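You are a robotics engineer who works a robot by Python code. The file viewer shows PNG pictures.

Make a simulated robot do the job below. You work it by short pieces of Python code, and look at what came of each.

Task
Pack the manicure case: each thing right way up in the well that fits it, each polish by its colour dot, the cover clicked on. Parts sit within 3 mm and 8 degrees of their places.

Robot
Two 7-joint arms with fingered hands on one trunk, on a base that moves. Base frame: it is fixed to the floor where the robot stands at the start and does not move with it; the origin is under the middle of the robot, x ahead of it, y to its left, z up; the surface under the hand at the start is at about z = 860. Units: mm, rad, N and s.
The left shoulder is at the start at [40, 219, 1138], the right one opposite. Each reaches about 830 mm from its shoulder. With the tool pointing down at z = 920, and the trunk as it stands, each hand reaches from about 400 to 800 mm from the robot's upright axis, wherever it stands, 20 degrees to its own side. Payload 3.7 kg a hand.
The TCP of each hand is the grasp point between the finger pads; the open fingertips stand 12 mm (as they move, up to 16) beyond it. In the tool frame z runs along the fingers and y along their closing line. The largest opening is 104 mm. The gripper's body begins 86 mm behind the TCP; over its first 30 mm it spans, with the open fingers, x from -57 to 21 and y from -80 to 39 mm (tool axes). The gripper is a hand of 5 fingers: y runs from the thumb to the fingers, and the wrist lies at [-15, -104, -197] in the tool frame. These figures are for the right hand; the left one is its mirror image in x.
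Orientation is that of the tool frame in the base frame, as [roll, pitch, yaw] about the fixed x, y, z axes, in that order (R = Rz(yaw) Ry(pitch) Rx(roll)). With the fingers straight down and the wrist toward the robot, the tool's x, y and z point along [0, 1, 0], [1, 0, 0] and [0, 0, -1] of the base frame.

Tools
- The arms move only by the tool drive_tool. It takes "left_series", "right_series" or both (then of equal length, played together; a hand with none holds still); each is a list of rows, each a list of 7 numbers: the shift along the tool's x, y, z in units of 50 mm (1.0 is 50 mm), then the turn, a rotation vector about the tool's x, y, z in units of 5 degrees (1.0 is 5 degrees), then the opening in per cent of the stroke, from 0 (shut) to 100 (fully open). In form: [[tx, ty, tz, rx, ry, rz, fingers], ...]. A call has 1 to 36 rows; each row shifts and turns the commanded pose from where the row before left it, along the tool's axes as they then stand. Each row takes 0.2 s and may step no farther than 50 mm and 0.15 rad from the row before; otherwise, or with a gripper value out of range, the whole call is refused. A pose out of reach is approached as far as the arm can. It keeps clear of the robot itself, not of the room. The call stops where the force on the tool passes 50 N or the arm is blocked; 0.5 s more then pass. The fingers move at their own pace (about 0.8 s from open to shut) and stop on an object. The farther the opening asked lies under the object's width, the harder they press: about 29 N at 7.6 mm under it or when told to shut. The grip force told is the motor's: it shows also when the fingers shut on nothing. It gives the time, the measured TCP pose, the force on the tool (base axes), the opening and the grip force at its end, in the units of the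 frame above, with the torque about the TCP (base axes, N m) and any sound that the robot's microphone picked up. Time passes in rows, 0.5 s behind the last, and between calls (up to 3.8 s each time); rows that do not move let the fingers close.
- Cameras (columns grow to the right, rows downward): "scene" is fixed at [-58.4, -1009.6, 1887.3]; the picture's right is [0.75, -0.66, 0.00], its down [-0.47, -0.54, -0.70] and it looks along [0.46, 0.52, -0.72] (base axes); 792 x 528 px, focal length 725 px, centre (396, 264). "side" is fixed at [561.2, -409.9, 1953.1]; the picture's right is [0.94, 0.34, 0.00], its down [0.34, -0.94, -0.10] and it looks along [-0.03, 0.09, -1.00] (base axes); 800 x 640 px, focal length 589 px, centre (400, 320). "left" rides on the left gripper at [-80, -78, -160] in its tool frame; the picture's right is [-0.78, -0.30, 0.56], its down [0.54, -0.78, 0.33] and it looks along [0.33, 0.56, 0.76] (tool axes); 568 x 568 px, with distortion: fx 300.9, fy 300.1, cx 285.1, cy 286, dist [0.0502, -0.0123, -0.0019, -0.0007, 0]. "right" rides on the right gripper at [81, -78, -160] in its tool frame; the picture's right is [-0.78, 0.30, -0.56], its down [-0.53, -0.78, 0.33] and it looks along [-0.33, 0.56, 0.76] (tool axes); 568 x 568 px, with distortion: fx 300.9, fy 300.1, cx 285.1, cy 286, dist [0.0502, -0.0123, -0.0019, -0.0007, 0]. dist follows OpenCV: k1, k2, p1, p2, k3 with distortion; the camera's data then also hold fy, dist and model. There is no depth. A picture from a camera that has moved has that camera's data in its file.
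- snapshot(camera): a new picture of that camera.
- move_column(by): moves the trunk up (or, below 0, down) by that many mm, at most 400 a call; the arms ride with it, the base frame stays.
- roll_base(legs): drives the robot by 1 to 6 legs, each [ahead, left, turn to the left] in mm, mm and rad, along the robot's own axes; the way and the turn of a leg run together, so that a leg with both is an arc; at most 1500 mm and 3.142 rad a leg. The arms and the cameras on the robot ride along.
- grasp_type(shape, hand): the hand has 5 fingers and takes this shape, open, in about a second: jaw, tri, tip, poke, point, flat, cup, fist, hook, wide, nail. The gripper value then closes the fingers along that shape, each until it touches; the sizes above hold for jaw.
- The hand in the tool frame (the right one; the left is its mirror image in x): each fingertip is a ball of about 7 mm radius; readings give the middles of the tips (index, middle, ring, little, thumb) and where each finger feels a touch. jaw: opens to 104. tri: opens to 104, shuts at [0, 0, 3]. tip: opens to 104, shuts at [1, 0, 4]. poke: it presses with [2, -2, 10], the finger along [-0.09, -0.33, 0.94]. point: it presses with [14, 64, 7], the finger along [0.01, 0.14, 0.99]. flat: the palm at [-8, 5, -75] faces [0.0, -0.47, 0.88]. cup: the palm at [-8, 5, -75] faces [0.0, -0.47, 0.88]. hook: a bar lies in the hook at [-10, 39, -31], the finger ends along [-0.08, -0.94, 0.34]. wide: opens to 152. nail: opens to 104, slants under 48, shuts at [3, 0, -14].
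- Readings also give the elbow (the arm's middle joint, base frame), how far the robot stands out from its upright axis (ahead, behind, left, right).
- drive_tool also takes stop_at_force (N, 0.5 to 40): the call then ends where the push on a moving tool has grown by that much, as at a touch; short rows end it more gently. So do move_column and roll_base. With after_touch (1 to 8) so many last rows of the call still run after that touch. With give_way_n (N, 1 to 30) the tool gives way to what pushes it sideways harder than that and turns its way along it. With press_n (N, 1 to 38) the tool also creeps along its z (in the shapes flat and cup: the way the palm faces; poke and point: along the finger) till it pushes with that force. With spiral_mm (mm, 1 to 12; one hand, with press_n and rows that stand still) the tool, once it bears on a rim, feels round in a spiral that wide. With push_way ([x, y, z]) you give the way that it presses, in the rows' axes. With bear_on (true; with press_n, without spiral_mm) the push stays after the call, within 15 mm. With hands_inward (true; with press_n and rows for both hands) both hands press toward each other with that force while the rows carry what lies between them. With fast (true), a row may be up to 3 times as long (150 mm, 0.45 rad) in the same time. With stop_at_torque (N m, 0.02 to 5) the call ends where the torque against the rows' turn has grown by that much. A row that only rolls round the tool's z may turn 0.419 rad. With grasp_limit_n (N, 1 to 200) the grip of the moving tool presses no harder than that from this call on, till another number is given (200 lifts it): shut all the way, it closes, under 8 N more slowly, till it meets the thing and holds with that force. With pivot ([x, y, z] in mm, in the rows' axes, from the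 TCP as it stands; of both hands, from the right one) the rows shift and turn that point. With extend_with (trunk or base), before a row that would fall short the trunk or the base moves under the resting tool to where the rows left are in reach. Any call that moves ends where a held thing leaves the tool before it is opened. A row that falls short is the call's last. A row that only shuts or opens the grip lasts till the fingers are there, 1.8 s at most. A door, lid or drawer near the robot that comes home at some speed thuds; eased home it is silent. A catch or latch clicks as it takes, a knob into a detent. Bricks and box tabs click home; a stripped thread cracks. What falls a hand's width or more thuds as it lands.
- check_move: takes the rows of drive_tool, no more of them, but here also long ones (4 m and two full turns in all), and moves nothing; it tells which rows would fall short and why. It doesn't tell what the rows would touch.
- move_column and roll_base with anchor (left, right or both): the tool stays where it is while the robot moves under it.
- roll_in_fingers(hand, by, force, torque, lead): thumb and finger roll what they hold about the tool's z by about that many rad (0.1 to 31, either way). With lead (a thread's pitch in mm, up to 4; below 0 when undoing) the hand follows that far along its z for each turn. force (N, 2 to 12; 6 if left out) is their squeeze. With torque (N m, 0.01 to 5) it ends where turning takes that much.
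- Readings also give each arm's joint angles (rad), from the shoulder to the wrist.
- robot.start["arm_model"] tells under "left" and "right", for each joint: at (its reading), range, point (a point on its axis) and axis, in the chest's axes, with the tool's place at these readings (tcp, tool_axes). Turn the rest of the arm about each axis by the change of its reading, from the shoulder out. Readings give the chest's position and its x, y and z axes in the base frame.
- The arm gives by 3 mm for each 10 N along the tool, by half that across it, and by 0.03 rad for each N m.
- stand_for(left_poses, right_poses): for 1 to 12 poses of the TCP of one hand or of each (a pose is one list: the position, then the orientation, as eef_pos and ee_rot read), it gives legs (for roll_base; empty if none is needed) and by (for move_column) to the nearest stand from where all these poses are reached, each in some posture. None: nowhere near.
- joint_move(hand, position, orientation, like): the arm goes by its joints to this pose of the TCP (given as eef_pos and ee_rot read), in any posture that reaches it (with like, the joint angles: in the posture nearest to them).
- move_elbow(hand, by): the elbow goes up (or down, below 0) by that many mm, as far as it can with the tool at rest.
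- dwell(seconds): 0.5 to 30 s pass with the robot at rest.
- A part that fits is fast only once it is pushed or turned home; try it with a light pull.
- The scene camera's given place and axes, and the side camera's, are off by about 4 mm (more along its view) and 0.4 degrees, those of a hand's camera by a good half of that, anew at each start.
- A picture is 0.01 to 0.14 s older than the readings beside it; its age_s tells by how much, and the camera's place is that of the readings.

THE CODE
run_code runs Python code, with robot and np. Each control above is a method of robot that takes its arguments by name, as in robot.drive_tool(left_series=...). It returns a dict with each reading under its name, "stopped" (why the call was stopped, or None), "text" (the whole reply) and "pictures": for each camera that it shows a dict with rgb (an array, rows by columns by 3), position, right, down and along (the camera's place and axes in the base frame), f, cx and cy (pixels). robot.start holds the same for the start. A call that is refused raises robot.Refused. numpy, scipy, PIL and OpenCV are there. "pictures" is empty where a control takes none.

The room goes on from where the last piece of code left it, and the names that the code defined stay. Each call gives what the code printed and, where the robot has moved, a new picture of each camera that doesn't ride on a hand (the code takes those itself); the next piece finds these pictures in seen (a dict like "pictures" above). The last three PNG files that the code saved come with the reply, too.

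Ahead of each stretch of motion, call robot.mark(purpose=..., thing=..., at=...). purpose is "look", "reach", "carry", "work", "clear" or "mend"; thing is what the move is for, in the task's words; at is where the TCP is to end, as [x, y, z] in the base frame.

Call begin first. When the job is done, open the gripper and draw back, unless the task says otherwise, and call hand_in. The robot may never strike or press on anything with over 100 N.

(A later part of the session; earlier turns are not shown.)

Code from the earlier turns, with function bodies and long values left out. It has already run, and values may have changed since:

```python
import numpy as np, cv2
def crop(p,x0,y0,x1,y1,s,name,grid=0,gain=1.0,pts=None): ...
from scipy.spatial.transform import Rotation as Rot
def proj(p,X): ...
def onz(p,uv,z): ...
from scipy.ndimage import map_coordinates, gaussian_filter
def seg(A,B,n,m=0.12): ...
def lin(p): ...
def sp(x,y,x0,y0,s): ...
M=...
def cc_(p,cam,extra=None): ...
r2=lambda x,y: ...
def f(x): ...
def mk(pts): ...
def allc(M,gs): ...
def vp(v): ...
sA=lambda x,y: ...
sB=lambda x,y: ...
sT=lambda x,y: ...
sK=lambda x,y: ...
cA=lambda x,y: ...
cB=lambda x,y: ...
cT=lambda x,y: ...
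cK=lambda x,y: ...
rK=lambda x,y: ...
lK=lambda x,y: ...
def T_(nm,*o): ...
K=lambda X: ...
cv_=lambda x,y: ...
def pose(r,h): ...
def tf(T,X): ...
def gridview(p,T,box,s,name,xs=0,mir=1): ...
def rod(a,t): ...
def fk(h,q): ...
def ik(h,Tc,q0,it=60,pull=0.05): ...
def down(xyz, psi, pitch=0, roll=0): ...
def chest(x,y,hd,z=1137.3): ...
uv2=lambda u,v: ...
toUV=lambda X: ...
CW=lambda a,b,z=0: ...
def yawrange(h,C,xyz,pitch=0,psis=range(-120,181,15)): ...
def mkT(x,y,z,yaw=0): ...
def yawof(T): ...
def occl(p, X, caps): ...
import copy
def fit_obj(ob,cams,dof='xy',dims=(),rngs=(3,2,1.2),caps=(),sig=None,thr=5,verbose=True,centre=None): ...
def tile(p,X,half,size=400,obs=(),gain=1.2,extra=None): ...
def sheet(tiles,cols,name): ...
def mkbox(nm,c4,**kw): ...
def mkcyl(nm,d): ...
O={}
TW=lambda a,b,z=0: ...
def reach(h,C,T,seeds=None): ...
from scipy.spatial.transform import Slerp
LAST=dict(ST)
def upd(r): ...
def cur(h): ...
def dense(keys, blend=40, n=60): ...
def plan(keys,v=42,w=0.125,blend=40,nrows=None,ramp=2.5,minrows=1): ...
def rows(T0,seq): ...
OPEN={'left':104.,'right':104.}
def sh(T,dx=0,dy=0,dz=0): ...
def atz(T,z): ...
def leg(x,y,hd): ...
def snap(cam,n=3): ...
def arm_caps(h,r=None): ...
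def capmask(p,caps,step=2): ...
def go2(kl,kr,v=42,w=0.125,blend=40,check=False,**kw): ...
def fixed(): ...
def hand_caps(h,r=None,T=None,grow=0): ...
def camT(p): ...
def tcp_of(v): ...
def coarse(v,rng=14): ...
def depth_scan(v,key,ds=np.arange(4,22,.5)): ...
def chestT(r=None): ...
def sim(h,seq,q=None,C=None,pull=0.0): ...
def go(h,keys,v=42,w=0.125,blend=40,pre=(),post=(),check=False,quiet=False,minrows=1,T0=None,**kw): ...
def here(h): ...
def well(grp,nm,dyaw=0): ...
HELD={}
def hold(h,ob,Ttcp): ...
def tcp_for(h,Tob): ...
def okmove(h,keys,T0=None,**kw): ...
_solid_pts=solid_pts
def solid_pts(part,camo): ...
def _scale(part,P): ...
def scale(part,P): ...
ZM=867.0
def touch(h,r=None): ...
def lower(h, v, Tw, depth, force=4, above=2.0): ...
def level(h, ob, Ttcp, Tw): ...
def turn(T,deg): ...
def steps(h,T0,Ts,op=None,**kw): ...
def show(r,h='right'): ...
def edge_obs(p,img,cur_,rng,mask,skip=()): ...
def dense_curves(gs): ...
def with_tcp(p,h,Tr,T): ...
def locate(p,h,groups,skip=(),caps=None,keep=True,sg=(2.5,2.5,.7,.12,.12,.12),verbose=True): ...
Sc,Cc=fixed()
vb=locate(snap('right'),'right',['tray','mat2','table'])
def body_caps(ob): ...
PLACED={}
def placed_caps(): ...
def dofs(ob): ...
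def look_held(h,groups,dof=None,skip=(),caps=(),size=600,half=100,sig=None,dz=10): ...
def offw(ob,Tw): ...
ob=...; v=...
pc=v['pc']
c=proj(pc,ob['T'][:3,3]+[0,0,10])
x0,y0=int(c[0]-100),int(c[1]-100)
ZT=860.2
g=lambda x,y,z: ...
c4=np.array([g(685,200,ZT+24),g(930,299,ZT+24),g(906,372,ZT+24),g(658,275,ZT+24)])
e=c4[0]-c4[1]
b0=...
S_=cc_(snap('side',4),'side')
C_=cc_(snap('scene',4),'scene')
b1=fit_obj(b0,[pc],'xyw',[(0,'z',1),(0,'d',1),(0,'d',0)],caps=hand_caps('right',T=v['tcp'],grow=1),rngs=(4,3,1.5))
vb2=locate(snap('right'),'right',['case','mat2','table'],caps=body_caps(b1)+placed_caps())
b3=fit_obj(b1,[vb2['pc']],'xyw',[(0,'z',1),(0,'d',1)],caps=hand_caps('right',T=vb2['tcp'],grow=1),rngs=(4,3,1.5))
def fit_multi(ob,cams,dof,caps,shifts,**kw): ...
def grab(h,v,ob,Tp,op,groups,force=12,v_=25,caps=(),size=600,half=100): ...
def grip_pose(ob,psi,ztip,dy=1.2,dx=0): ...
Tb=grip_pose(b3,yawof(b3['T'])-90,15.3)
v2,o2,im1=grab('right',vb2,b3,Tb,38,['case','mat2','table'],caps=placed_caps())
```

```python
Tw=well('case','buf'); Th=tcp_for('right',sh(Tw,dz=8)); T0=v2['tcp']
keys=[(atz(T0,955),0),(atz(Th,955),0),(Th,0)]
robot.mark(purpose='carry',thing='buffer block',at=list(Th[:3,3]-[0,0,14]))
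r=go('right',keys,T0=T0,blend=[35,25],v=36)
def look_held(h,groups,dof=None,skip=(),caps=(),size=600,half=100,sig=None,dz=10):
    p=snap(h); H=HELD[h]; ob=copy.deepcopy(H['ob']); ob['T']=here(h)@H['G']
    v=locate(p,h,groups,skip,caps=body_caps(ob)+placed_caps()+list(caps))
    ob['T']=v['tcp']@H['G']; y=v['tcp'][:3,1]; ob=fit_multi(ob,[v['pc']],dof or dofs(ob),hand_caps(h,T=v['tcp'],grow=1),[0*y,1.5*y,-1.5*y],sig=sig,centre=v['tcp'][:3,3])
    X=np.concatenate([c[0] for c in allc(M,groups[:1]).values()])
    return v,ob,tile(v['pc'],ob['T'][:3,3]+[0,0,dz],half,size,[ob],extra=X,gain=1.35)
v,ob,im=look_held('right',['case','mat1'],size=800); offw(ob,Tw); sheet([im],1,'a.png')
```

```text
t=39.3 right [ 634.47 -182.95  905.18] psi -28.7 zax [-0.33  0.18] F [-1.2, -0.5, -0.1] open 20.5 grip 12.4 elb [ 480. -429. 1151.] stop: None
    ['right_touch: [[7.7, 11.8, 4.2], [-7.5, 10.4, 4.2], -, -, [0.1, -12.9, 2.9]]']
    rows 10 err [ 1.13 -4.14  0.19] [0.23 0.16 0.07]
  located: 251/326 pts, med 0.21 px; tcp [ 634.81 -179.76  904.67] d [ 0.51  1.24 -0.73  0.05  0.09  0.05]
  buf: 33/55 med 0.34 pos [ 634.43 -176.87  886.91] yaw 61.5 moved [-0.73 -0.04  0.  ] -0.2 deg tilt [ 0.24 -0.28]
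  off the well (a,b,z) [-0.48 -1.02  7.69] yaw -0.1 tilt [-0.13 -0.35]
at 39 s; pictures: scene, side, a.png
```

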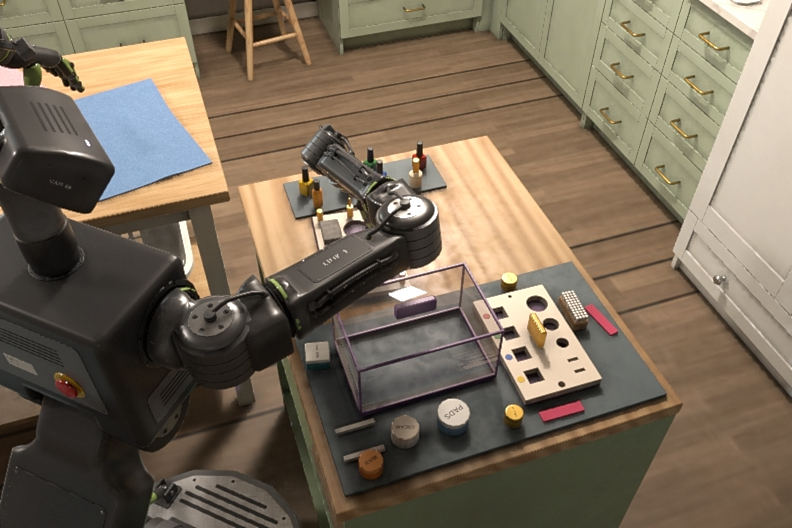

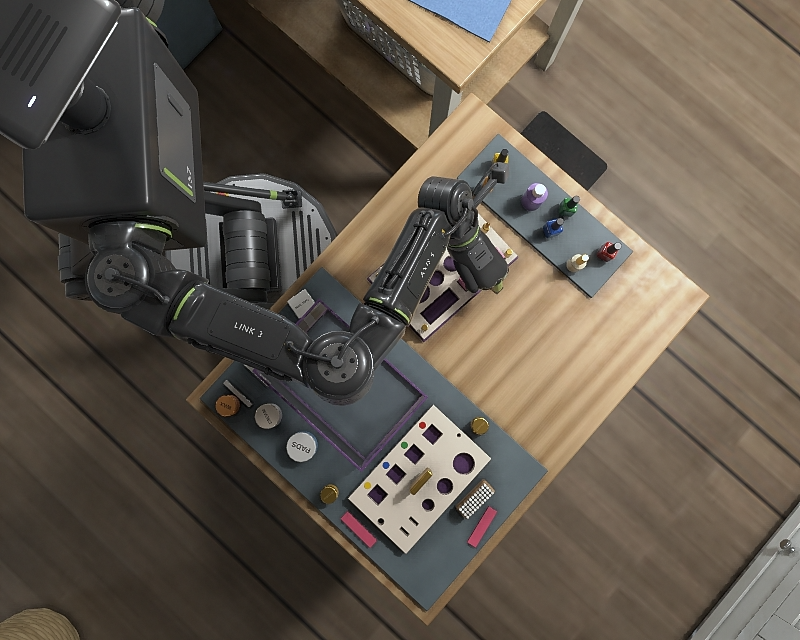

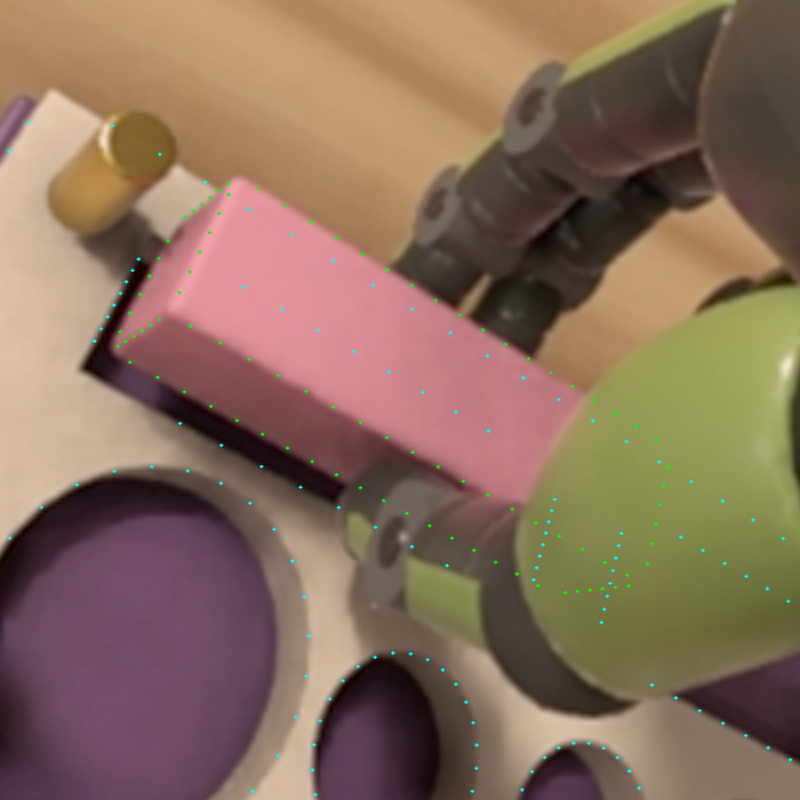

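```python
def solid_pts(part,camo):
    P,Tn,lab=_solid_pts(part,camo); off=np.zeros_like(P)
    if len(P) and 'r' in part:
        X=_scale(part,P); vw=X-camo; n=np.cross(Tn,vw); n/=np.linalg.norm(n,axis=1,keepdims=True)
        if part['k']=='box': sg=np.sign(P-[0,0,.5])*(1-np.abs(Tn)); n1=sg*(np.cumsum(np.abs(sg),1)==1); n2=sg-n1
        else:
            sg=np.c_[P[:,:2]*2,np.sign(P[:,2]-.5)]; sg[lab==2]=0; n1=sg*[1,1,0]; n2=sg*[0,0,1]
        n*=np.sign((n*sg).sum(1))[:,None]; inner=((n1*vw).sum(1)<0)&((n2*vw).sum(1)<0); n[inner]=sg[inner]*.7071; off=n-sg
        if part['k']=='cyl': off[lab==2]=0
        if part.get('rb',1)==0: off[lab==0]=0
    return np.c_[P,off],Tn,lab
bb=dict(b3,parts=[dict(k='box',d=[89.6,24.2],z=[0,24.2],r=[1.3])])
x1=fit_obj(bb,[vb2['pc']],'xyw',[(0,'z',1),(0,'r',0)],caps=hand_caps('right',vb2['r'],T=vb2['tcp'],grow=1))
x2=fit_obj(dict(x1,T=o2['T']),[v2['pc']],'xyzrpw',caps=hand_caps('right',v2['r'],T=v2['tcp'],grow=1),sig=[3,3,.7,3,3,3],centre=v2['tcp'][:3,3])
x3=fit_obj(dict(x1,T=ob['T']),[v['pc']],'xyzrpw',caps=hand_caps('right',T=v['tcp'],grow=1),sig=[3,3,.7,3,3,3],centre=v['tcp'][:3,3]); offw(x3,Tw)
a=crop(v2['p'],160,250,310,390,5,None,0,1.3); b=crop(v['p'],160,250,310,390,5,None,0,1.3)
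sheet([a,b],2,'a.png')
```

```text
buf pos [ 722.28 -310.89  860.2 ] yaw 70.5 tilt [0. 0.] d [-0.    0.05  0.  ] dims [23.65  0.04] sd [0.12 0.16 0.16] [(0, 62, 0.14)]
buf pos [ 722.13 -311.23  860.7 ] yaw 70.2 tilt [0.58 1.44] d [-0.15  0.49  0.57 -1.44  0.57 -0.75] dims [] sd [0.22 0.2  0.51 0.36 0.36 0.26] [(0, 55, 0.16)]
buf pos [ 633.76 -176.23  887.68] yaw 60.7 tilt [1.76 0.07] d [-0.23  0.74  0.77 -0.37  1.52 -0.8 ] dims [] sd [0.2  0.22 0.52 0.36 0.35 0.27] [(0, 54, 0.16)]
  off the well (a,b,z) [-0.24 -0.13  8.47] yaw -0.9 tilt [ 0.91 -1.52]
at 39 s; pictures: a.png
```

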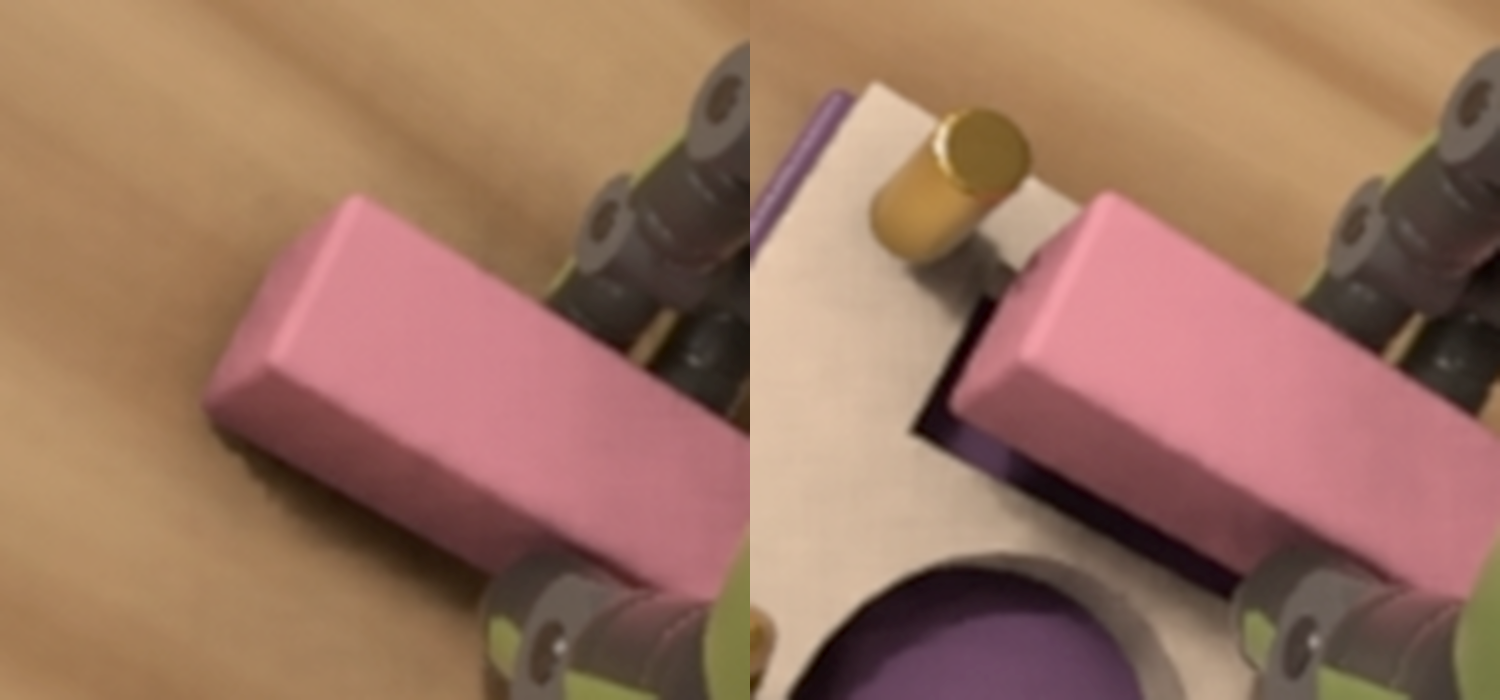

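```python
def yaw_fix(h,Ttcp,Tw,round_):
    # TCP pose that puts the held thing on Tw, turning only about the vertical
    Tob=Ttcp@HELD[h]['G']; dy=0 if round_ else yawof(Tw)-yawof(Tob); dy=(dy+45)%90-45
    T=turn(Ttcp,dy); T[:3,3]+=Tw[:3,3]-(T@HELD[h]['G'])[:3,3]; return T
def blendT(A,B,t):
    T=np.eye(4); T[:3,3]=A[:3,3]*(1-t)+B[:3,3]*t; T[:3,:3]=Slerp([0,1],Rot.from_matrix([A[:3,:3],B[:3,:3]]))(t).as_matrix(); return T
def approach(h,v,Tw,gap=2.5):
    rd=HELD[h]['ob']['parts'][0]['k']=='cyl'; T=yaw_fix(h,v['tcp'],sh(Tw,dz=gap),rd); T0=v['tcp']
    return steps(h,T0,[atz(blendT(T0,T,.7),(T0[2,3]+T[2,3])/2),T])
def insert(h,v,Tw,depth,force=4):
    rd=HELD[h]['ob']['parts'][0]['k']=='cyl'; T=yaw_fix(h,v['tcp'],sh(Tw,dz=-depth),rd); T0=v['tcp']; z0=T0[2,3]; n=int(np.ceil((z0-T[2,3])/4))
    r=steps(h,T0,[atz(T,z0-.5)]+[atz(T,z) for z in np.linspace(z0-.5,T[2,3],n+1)[1:]],stop_at_force=force)
    d=depth-(here(h)[2,3]-T[2,3]); print('   depth %.1f of %.1f'%(d,depth),'side err',(here(h)-T)[:2,3]); return r,d
ob['T']=blendT(ob['T'],x3['T'],.5); hold('right',ob,v['tcp']); 
r=approach('right',v,Tw,3)
v,ob2,im=look_held('right',['case','mat1'],size=700); offw(ob2,Tw); ob['T']=v['tcp']@HELD['right']['G']; offw(ob,Tw)
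r,d=insert('right',v,Tw,6.0)
p=snap('right'); sheet([im,crop(p,150,235,325,410,4,None,0,1.3)],2,'a.png')
```

```text
in hand [ 2.47 -2.03 17.4 ]
t=40.0 right [ 635.41 -177.36  899.67] psi -28.1 zax [-0.34  0.05] F [-0.2, 0.4, 0.8] open 20.5 grip 11.6 elb [ 482. -429. 1145.] stop: None
    ['right_touch: [[7.6, 11.5, 3.7], [-7.4, 11.0, 4.3], -, -, [0.6, -12.9, 2.2]]']
  located: 234/315 pts, med 0.23 px; tcp [ 635.83 -178.79  900.41] d [ 0.93 -0.19  0.01  0.08 -0.03 -0.05]
  buf: 41/54 med 0.24 pos [ 633.42 -175.64  883.02] yaw 61.5 moved [-1.7  -0.02  0.  ] -0.1 deg tilt [0.89 0.01]
  off the well (a,b,z) [0.12 0.46 3.81] yaw -0.1 tilt [ 0.43 -0.78]
  off the well (a,b,z) [ 0.95 -1.03  3.81] yaw -0.0 tilt [ 0.43 -0.78]
t=41.6 right [ 634.33 -178.79  892.11] psi -28.2 zax [-0.18  0.23] F [1.4, -0.8, 0.5] open 21.0 grip 11.6 elb [ 483. -428. 1145.] stop: stopped in row 4 (right hand): the force on the tool changed by as much as was asked; the 
    ['right_touch: [[8.6, 11.9, 3.3], [-8.2, 12.1, 4.3], -, -, [0.4, -13.5, 2.7]]']
   depth 4.5 of 6.0 side err [-0.14  0.35]
at 42 s; pictures: scene, side, a.png
```

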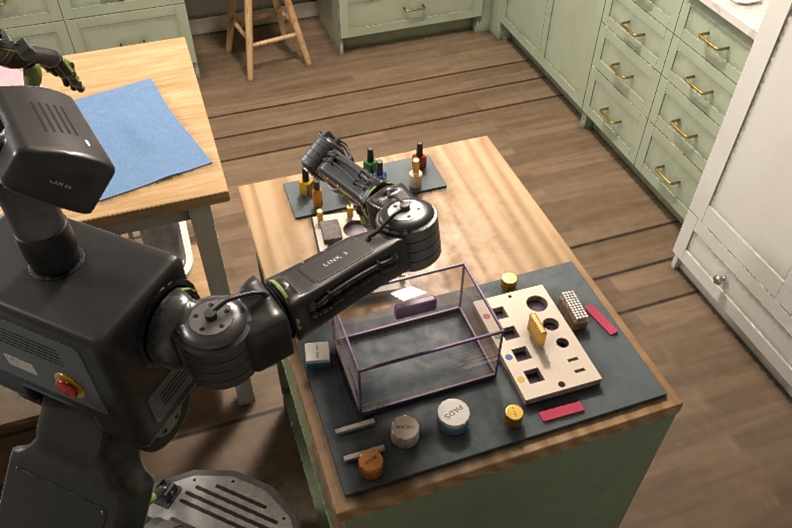

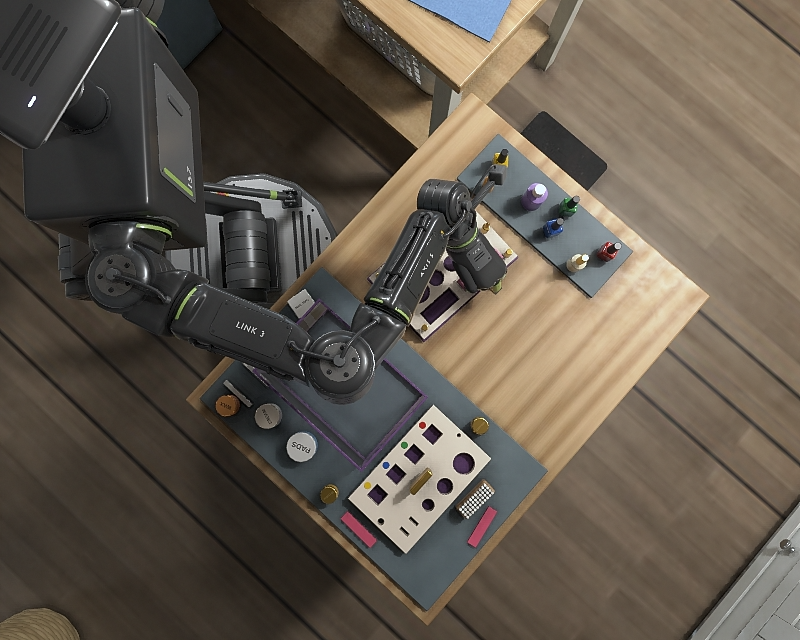

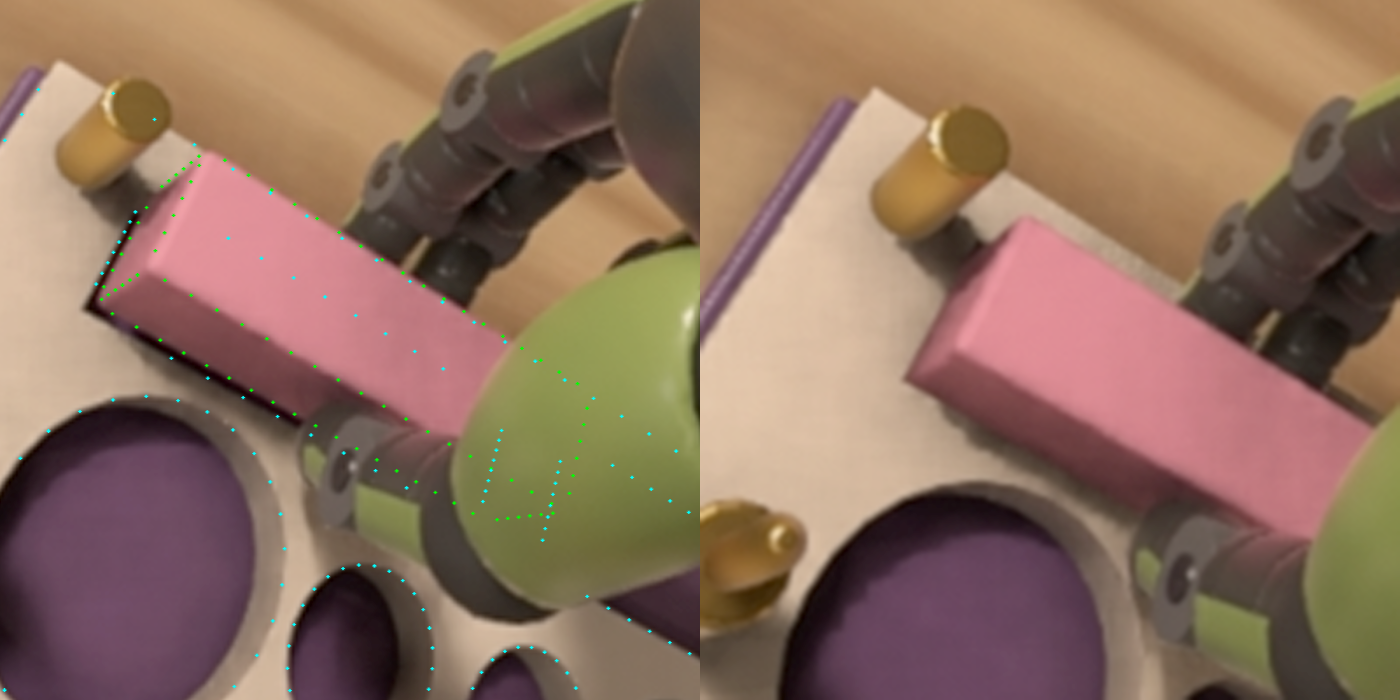

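```python
def release(h,thing,op,up=70):
    T0=here(h); robot.mark(purpose='clear',thing=thing,at=list(T0[:3,3]+[0,0,up])); r=steps(h,T0,[sh(T0,dz=.3)],op=[op]); HELD.pop(h,None); return r
release('right','buffer block',36)
PLACED['buf']=dict(b3,T=sh(well('case','buf'),dz=-11))
O['brush']['T'][2,3]=ZM; Sc,Cc=fixed()
Tb=down([*O['brush']['T'][:2,3]+[-1,.8],888],-29.4); T0=here('right')
keys=[(atz(T0,965),40),(atz(Tb,975),40),(atz(Tb,927),40)]
robot.mark(purpose='reach',thing='nail brush',at=list(Tb[:3,3]))
r=go('right',keys,blend=[45,40])
vb=locate(snap('right'),'right',['tray','mat2','table'])
S_=cc_(snap('side',4),'side'); C_=cc_(snap('scene',4),'scene')
for nm in ('pum','buf'): fit_obj(PLACED[nm],[S_,C_],'xyzrpw')
print(well('case','pum')[:3,3],well('case','buf')[:3,3])
sheet([tile(vb['pc'],O['brush']['T'][:3,3]+[0,0,15],75,750,[],gain=1.5),tile(C_,CW(40,0),60,750,[PLACED['pum'],PLACED['buf']],gain=.9)],2,'a.png')
```

```text
t=42.9 right [ 633.83 -178.59  892.01] psi -28.3 zax [-0.46  0.18] F [-0.6, 0.1, -0.2] open 37.1 grip 0.1 elb [ 483. -428. 1145.] stop: None
t=47.1 right [ 762.43 -568.49  932.41] psi -29.2 zax [ 0.36 -0.01] F [-0.2, -0.7, 0.1] open 40.5 grip 0.1 elb [ 389. -639. 1142.] stop: None
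    rows 15 err [-0.34  0.8   5.41] [-0.01 -0.36  0.25]
  located: 234/361 pts, med 0.22 px; tcp [ 761.5  -570.82  932.57] d [-0.   -2.52  0.17 -0.01  0.04  0.03]
pum pos [ 556.02 -117.32  867.09] yaw 61.4 tilt [-0.99  1.75] d [ 0.02 -0.41 -1.12 -1.75 -0.99 -0.21] dims [] sd [0.23 0.26 0.39 0.54 0.64 0.35] [(0, 88, 0.18), (1, 71, 0.23)]
buf pos [ 634.77 -176.12  868.52] yaw 61.6 tilt [-3.36  2.37] d [ 1.01 -0.16  0.31 -2.37 -3.36  0.03] dims [] sd [0.21 0.27 0.41 0.45 0.48 0.21] [(0, 87, 0.18), (1, 87, 0.16)]
[ 556.   -116.9   879.21] [ 633.76 -175.96  879.21]
at 47 s; pictures: scene, side, a.png
```

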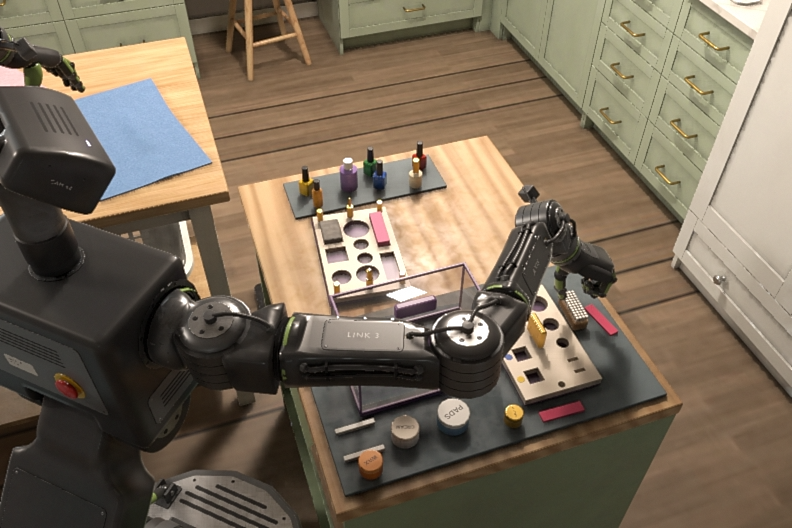

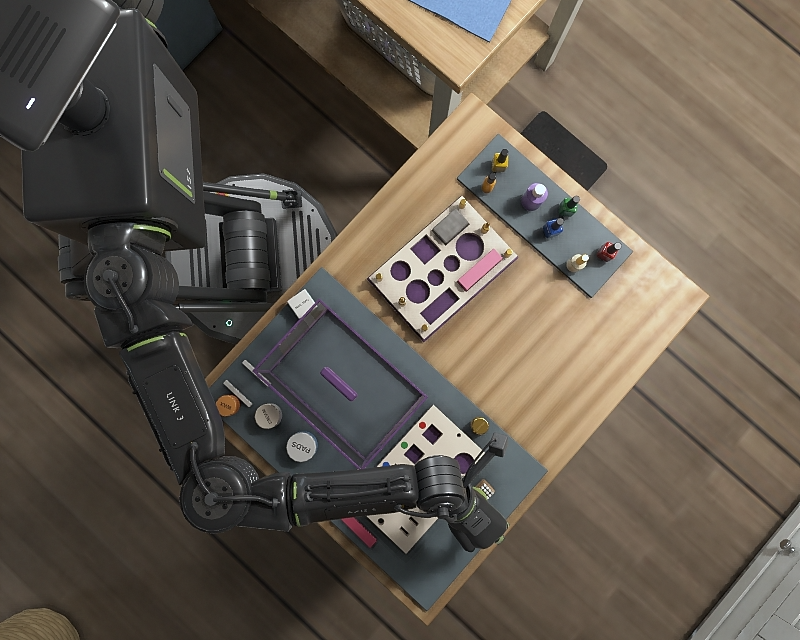

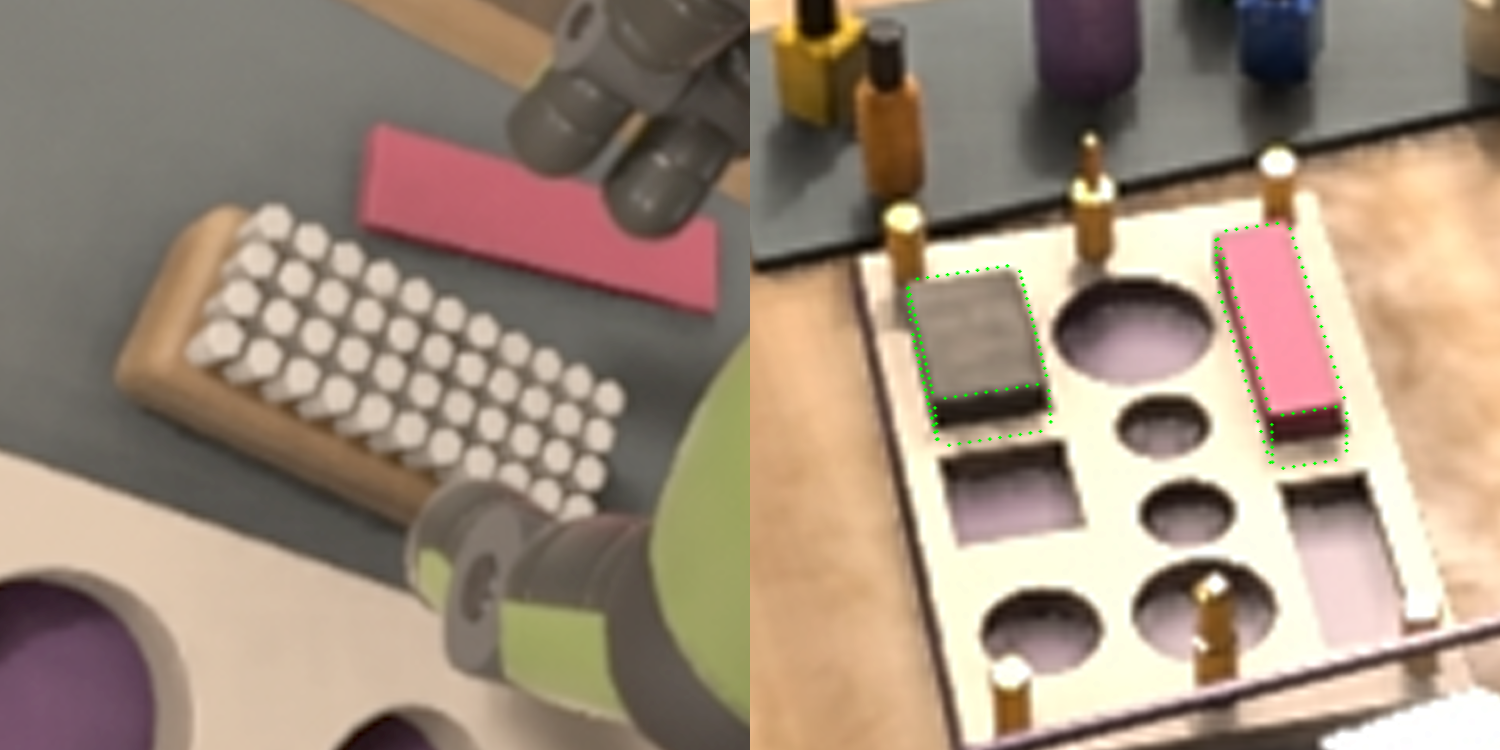

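```python
from scipy.optimize import minimize
def dog(p,s):
    g=p['rgb'].astype(np.float32).min(2); return gaussian_filter(g,s)-gaussian_filter(g,s*2)
GR=np.array([(i-5,j-1.5) for i in range(11) for j in range(4)])
def tufts(T,pa,pb,z): return tf(T,np.c_[GR*[pa,pb],np.full(len(GR),z)])
def tuft_score(p,D,X,ok):
    uv=proj(p,X[ok]); return map_coordinates(D,[uv[:,1],uv[:,0]],order=3,prefilter=False).mean()
c=proj(vb['pc'],O['brush']['T'][:3,3]+[0,0,15]); x0,y0=int(c[0]-75),int(c[1]-75)
k4=np.array([onz(vb['pc'],sp(x,y,x0,y0,5),897) for x,y in ((275,220),(607,398),(575,511),(226,338))]); print(k4, np.linalg.norm(k4[0]-k4[1])/10,np.linalg.norm(k4[0]-k4[3])/3)
e=k4[0]-k4[1]+k4[3]-k4[2]; x=np.r_[k4.mean(0)[:2],np.degrees(np.arctan2(e[1],e[0])),6.2,6.2,30]
Sc,Cc=fixed(); Ds=[(vb['pc'],dog(vb['pc'],2.2)),(Sc,dog(Sc,.9)),(Cc,dog(Cc,.8))]
okh=~occl(vb['pc'],tufts(mkT(*x[:2],ZM,x[2]),*x[3:]),hand_caps('right',T=vb['tcp'],grow=3))
f=lambda x:-sum(tuft_score(p,D,tufts(mkT(*x[:2],ZM,x[2]),*x[3:]),okh if i==0 else np.ones(44,bool)) for i,(p,D) in enumerate(Ds))
s=minimize(f,x,method='Powell'); print(s.x,s.fun); xb=s.x
B=dict(name='brush',T=mkT(*xb[:2],ZM,xb[2]),parts=[dict(k='box',d=[71.1,27.2],z=[0,19.],r=[4.],inner=0,top=0,m=7)])
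B2=fit_obj(B,[vb['pc'],Sc,Cc],'xyw',[(0,'r',0)],caps=hand_caps('right',T=vb['tcp'],grow=1))
ex=np.concatenate([tufts(B['T'],*xb[3:])]+[tf(B['T'],seg((-30,12.4,z),(30,12.4,z),10)[0]) for z in (15,20)])
sheet([tile(vb['pc'],B['T'][:3,3]+[0,0,15],65,600,[B],extra=ex,gain=1.5),tile(Sc,B['T'][:3,3]+[0,0,15],28,600,[B],extra=ex[:44]),tile(Cc,B['T'][:3,3]+[0,0,15],28,600,[B],extra=np.r_[ex,tf(B['T'],seg((-34.4,-10,20),(-34.4,10,20),6)[0])])],3,'a.png')
Ti=np.linalg.inv(mkT(*M['tray'])); print('near face in tray frame',tf(Ti@B['T'],[[0,13.6,0],[15,13.6,0],[25,13.6,0]]))
```

```text
[[ 784.62 -547.52  897.  ]
 [ 757.25 -601.07  897.  ]
 [ 741.08 -592.59  897.  ]
 [ 768.11 -539.49  897.  ]] 6.013956754722117 6.118608374329212
[ 762.35 -569.67   63.3     6.06    6.28   30.92] -64.14937
brush pos [ 762.66 -569.94  867.  ] yaw 63.0 tilt [0. 0.] d [ 0.31 -0.28 -0.29] dims [3.17] sd [0.09 0.13 0.34] [(0, 26, 0.11), (1, 16, 0.24), (2, 25, 0.09)]
near face in tray frame [[ 41.   -84.27 -18.34]
 [ 55.97 -85.25 -18.34]
 [ 65.94 -85.9  -18.34]]
at 47 s; pictures: a.png
```

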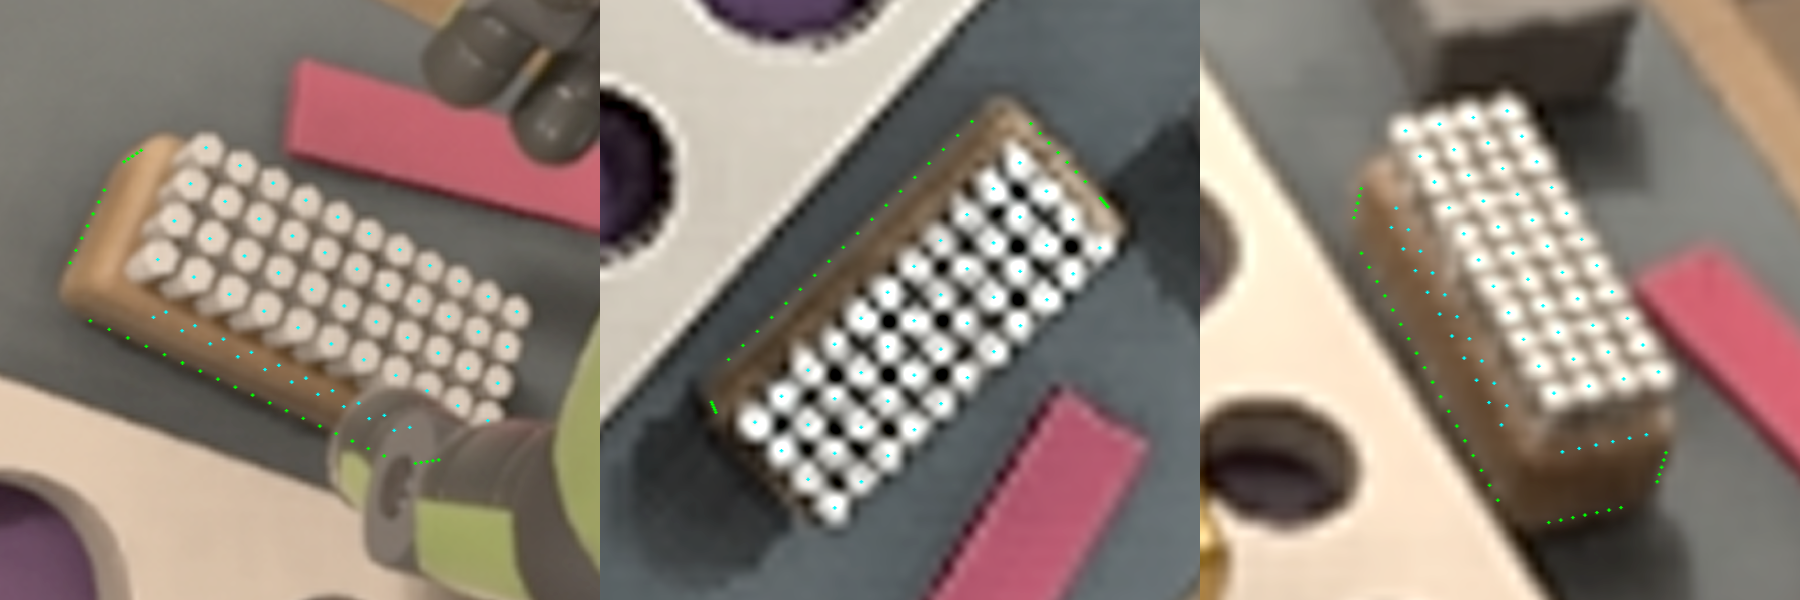

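```python
def grab(h,v,ob,Tp,op,groups,force=12,v_=25,caps=(),size=600,half=100,fit=None,skip=()):
    r=go(h,[(sh(Tp,dz=1.5),op)],v=v_,T0=v['tcp'],quiet=True)
    v1=locate(snap(h,2),h,groups,caps=body_caps(ob)+list(caps),keep=False,skip=skip)
    r=upd(robot.drive_tool(**{h+'_series':rows(v1['tcp'],[(Tp,op),(Tp,0)])},grasp_limit_n=force)); OPEN[h]=0; show(r,h)
    v2=locate(snap(h),h,groups,caps=body_caps(ob)+list(caps),skip=skip); y=v2['tcp'][:3,1]
    o2=fit(v2,ob) if fit else fit_multi(ob,[v2['pc']],dofs(ob),hand_caps(h,T=v2['tcp'],grow=1),[0*y,2*y,-2*y]); hold(h,o2,v2['tcp'])
    ts=[t for t in (r.get(h+'_touch') or []) if t is not None]
    if ts: print('  touches above the bottom:',[round(float((tf(v2['tcp'],t)-o2['T'][:3,3])[2]),1) for t in ts],'tips',np.array(r[h+'_fingertips'])[[0,1,4]].tolist())
    return v2,o2,tile(v2['pc'],o2['T'][:3,3]+[0,0,10],half,size,[o2],gain=1.35)
def fit_brush(v,ob,tilt=False):
    p=v['pc']; D=dog(p,2.6); T0=ob['T']; ok=~occl(p,tufts(T0,*xb[3:]),hand_caps('right',v['r'],T=v['tcp'],grow=2)); best=None; cen=tf(T0,[0,0,25])
    def mk(x):
        R=Rot.from_rotvec(np.radians([*(x[3:5] if tilt else (0,0)),x[2]])).as_matrix(); T=T0.copy(); T[:3,:3]=R@T0[:3,:3]; T[:3,3]=cen+R@(T0[:3,3]-cen)+[x[0],x[1],0]; return T
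    for dx in (-2,0,2):
        for dy in (-2,0,2):
            s=minimize(lambda x:-tuft_score(p,D,tufts(mk(x),*xb[3:]),ok),np.r_[dx,dy,0.,[0,0][:2*tilt]],method='Nelder-Mead',options=dict(xatol=.02,fatol=1e-3,initial_simplex=np.r_[dx,dy,0.,[0,0][:2*tilt]]+np.r_[np.zeros((1,3+2*tilt)),np.eye(3+2*tilt)*.7]))
            if best is None or s.fun<best.fun: best=s
    o=copy.deepcopy(ob); o['T']=mk(best.x); print('  brush',o['T'][:3,3],'yaw %.1f'%yawof(o['T']),'moved',best.x,'score %.1f'%-best.fun,ok.sum()); return o
B['parts'][0].update(z=[0,21.],r=[3.2]); B=fit_brush(vb,B)
Tb=grip_pose(B,yawof(B['T'])-90,25.2)
v2,o2,im1=grab('right',vb,B,Tb,36,['tray','mat2','table'],fit=fit_brush,force=12)
sheet([tile(v2['pc'],o2['T'][:3,3]+[0,0,15],85,700,[o2],extra=tufts(o2['T'],*xb[3:]),gain=1.4)],1,'a.png')
```

```text
brush [ 762.39 -569.75  867.  ] yaw 63.3 moved [ 0.04 -0.08  0.04] score 14.3 39
  located: 155/247 pts, med 0.28 px; tcp [ 763.91 -568.98  899.29] d [ 1.91 -1.88  0.29 -0.19  0.16  0.04]
t=50.1 right [ 764.81 -568.28  896.89] psi -26.8 zax [0.19 0.29] F [-2.3, 1.2, 8.5] open 20.9 grip 8.7 elb [ 392. -638. 1135.] stop: None
    ['right_touch: [[8.3, 6.3, 6.3], [-9.2, 9.3, 8.1], -, -, [0.5, -17.9, 4.0]]']
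  located: 162/257 pts, med 0.25 px; tcp [ 764.16 -568.36  895.59] d [ 1.26 -1.96 -1.01  0.04  0.02  0.07]
  brush [ 762.24 -569.94  867.  ] yaw 67.6 moved [-0.15 -0.19  4.23] score 12.6 24
  in hand [-2.46 -1.   28.57]
  touches above the bottom: [22.3, 20.4, 24.6] tips [[9.3, 10.3, 2.7], [-8.4, 11.9, 2.3], [-0.9, -22.4, 1.9]]
at 50 s; pictures: scene, side, a.png
```

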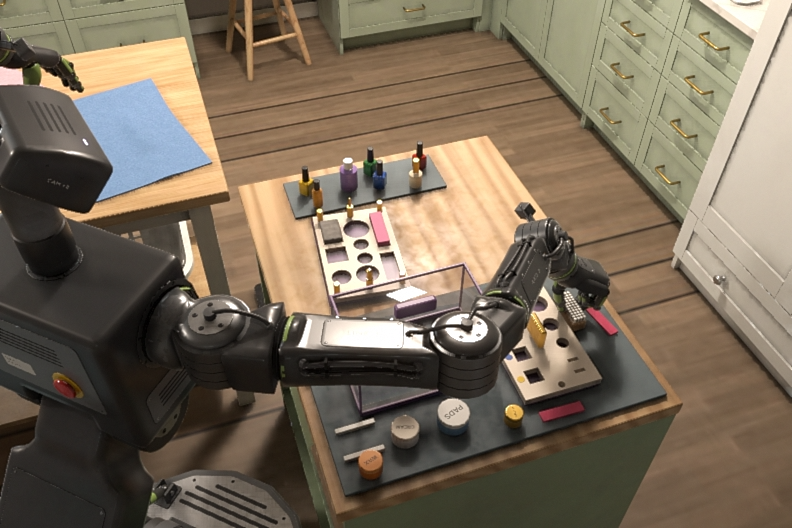

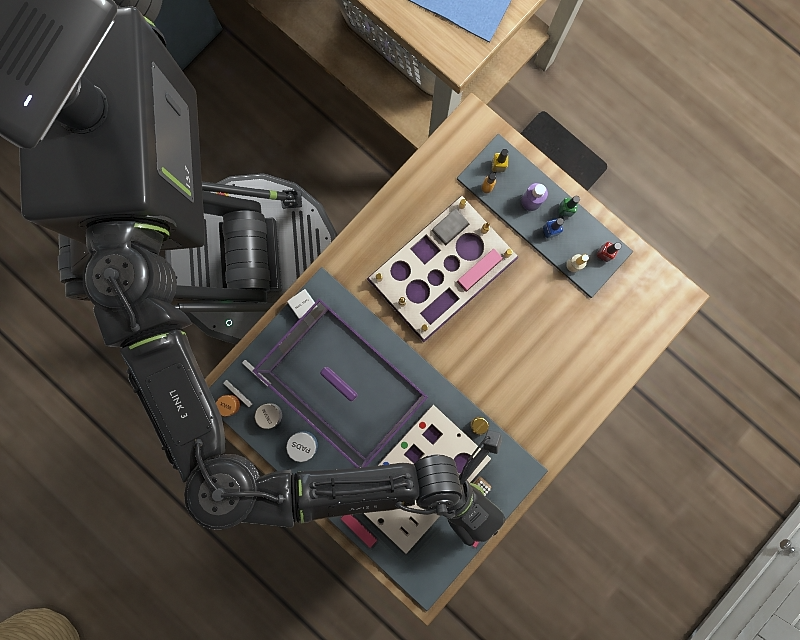

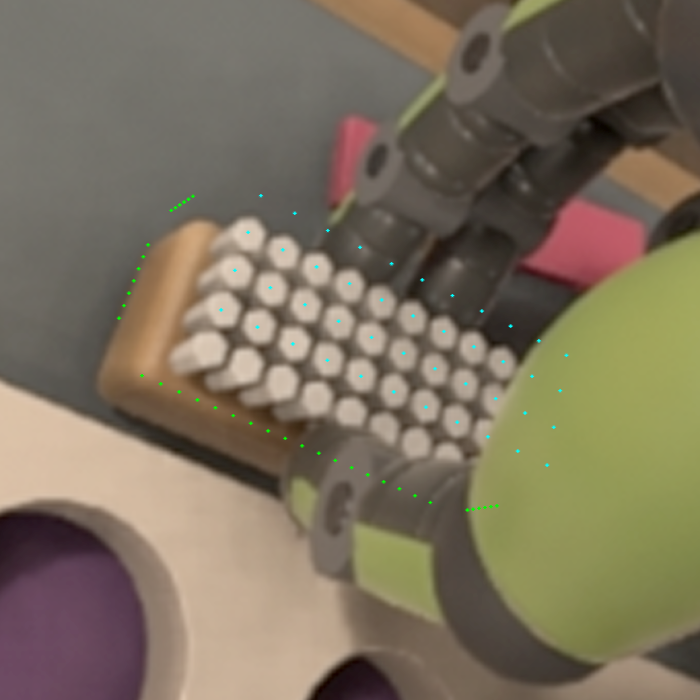

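```python
o=copy.deepcopy(o2); o['T'][:3,3]+=o['T'][:3,1]*6.28
def fit_brush(v,ob,tilt=False,sh_=(-1.5,0,1.5)):
    p=v['pc']; D=dog(p,2.6); T0=ob['T']; ok=~occl(p,tufts(T0,*xb[3:]),hand_caps('right',v['r'],T=v['tcp'],grow=2)); best=None; cen=tf(T0,[0,0,25])
    def mk(x):
        R=Rot.from_rotvec(np.radians([*(x[3:5] if tilt else (0,0)),x[2]])).as_matrix(); T=T0.copy(); T[:3,:3]=R@T0[:3,:3]; T[:3,3]=cen+R@(T0[:3,3]-cen)+[x[0],x[1],0]; return T
    for dx in sh_:
        for dy in sh_:
            x0=np.r_[dx,dy,0.,[0,0][:2*tilt]]
            s=minimize(lambda x:-tuft_score(p,D,tufts(mk(x),*xb[3:]),ok),x0,method='Nelder-Mead',options=dict(xatol=.02,fatol=1e-3,initial_simplex=x0+np.r_[np.zeros((1,3+2*tilt)),np.eye(3+2*tilt)*.7]))
            if best is None or s.fun<best.fun: best=s
    o=copy.deepcopy(ob); o['T']=mk(best.x); print('  brush',o['T'][:3,3],'yaw %.1f'%yawof(o['T']),'moved',best.x,'score %.1f'%-best.fun,ok.sum()); return o
oa=fit_brush(v2,o); ob_=fit_brush(v2,oa,True,(0,))
for q in (oa,ob_):
    Ti=np.linalg.inv(q['T'])@v2['tcp']; print('touch',tf(Ti,[t for t in LAST['right_touch'] if t]).round(1).tolist(),'tips',tf(Ti,np.array(LAST['right_fingertips'])[[0,1,4]]).round(1).tolist())
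print('near face in tray frame',tf(np.linalg.inv(mkT(*M['tray']))@oa['T'],[[-30,13.6,0],[0,13.6,0],[30,13.6,0]]))
sheet([tile(v2['pc'],oa['T'][:3,3]+[0,0,15],85,700,[q],extra=tufts(q['T'],*xb[3:]),gain=1.4) for q in (oa,ob_)],2,'a.png')
```

```text
brush [ 756.34 -567.49  867.  ] yaw 67.4 moved [-0.1   0.06 -0.15] score 17.8 25
  brush [ 755.59 -567.71  867.01] yaw 67.2 moved [-0.15 -0.12 -0.23 -0.23  1.39] score 17.9 25
touch [[10.1, -14.4, 22.3], [-7.6, -16.2, 20.4], [4.0, 10.3, 24.6]] tips [[10.7, -18.5, 25.9], [-7.0, -18.8, 26.2], [2.9, 14.8, 26.7]]
touch [[10.3, -14.5, 22.8], [-7.3, -16.4, 20.7], [4.1, 10.2, 24.4]] tips [[11.0, -18.5, 26.5], [-6.8, -18.9, 26.5], [3.0, 14.8, 26.4]]
near face in tray frame [[  9.68 -78.07 -18.34]
 [ 39.68 -77.86 -18.34]
 [ 69.68 -77.66 -18.34]]
at 50 s; pictures: a.png
```

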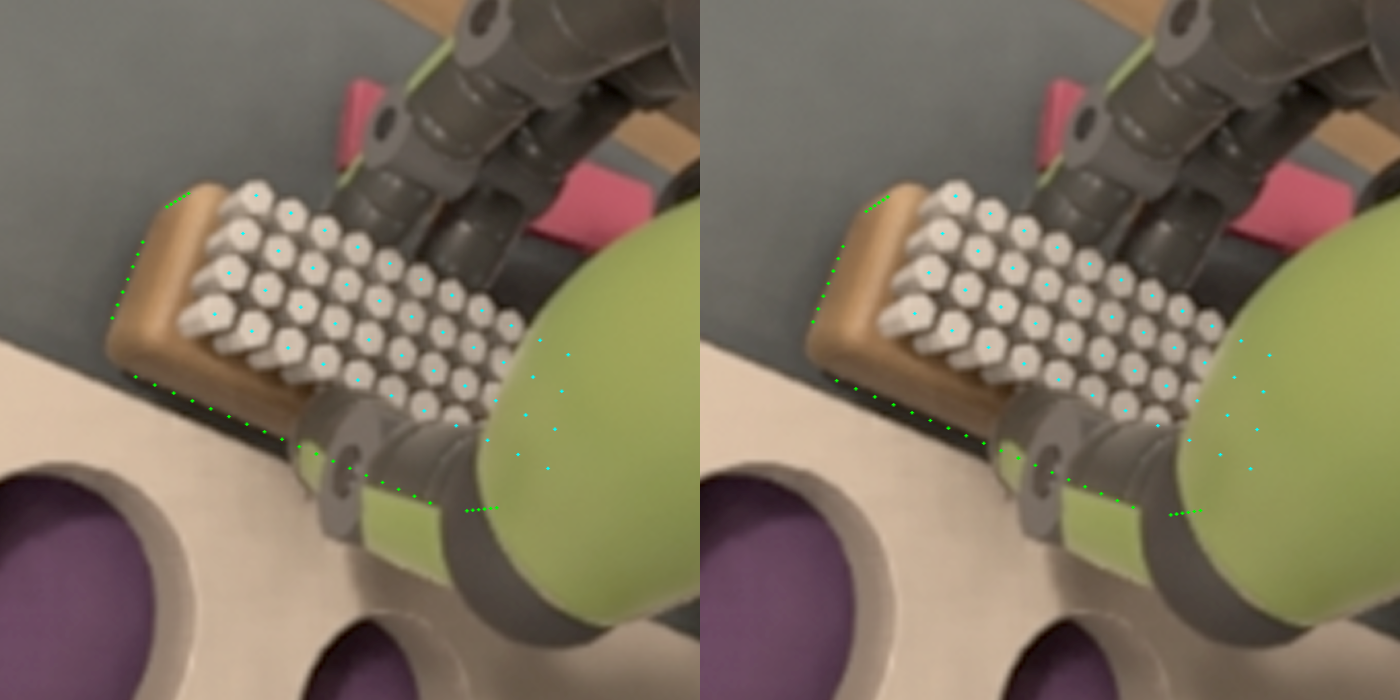

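```python
hold('right',oa,v2['tcp']); T0=v2['tcp']
robot.mark(purpose='carry',thing='nail brush',at=list(well('case','brush')[:3,3]+[0,0,18]))
r=steps('right',T0,[sh(T0,dz=2),sh(T0,dz=4),sh(T0,dz=6.5)])
v3=locate(snap('right'),'right',['tray','mat2','table'],caps=body_caps(oa))
o=copy.deepcopy(oa); o['T']=v3['tcp']@HELD['right']['G']; o3=fit_brush(v3,o,True)
Ti=np.linalg.inv(o['T'])@v3['tcp']; print('touch',tf(Ti,[t for t in LAST['right_touch'] if t]).round(1).tolist(),'tips',tf(Ti,np.array(LAST['right_fingertips'])[[0,1,4]]).round(1).tolist())
sheet([crop(v2['p'],170,250,310,390,5,None,0,1.3),crop(v3['p'],170,250,310,390,5,None,0,1.3)],2,'a.png')
```

```text
in hand [-2.92 -7.38 28.57]
t=51.0 right [ 764.26 -570.86  895.79] psi -26.7 zax [0.05 0.04] F [-0.3, 1.6, 0.7] open 17.4 grip 11.8 elb [ 390. -637. 1138.] stop: None
    ['right_touch: [[7.7, 6.2, 4.6], [-9.0, 8.7, 7.4], -, -, [-0.1, -16.0, 3.3]]']
  located: 151/245 pts, med 0.29 px; tcp [ 763.72 -570.26  895.94] d [ 0.72 -1.36 -0.86 -0.06  0.07  0.01]
  brush [ 756.52 -567.94  867.42] yaw 67.0 moved [ 2.06  1.31 -0.43  0.67  3.11] score 16.2 24
touch [[9.5, -14.3, 24.0], [-7.4, -15.6, 21.1], [3.3, 8.4, 25.3]] tips [[11.1, -19.2, 24.8], [-6.5, -19.4, 25.7], [4.0, 13.1, 25.9]]
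at 51 s; pictures: scene, side, a.png
```

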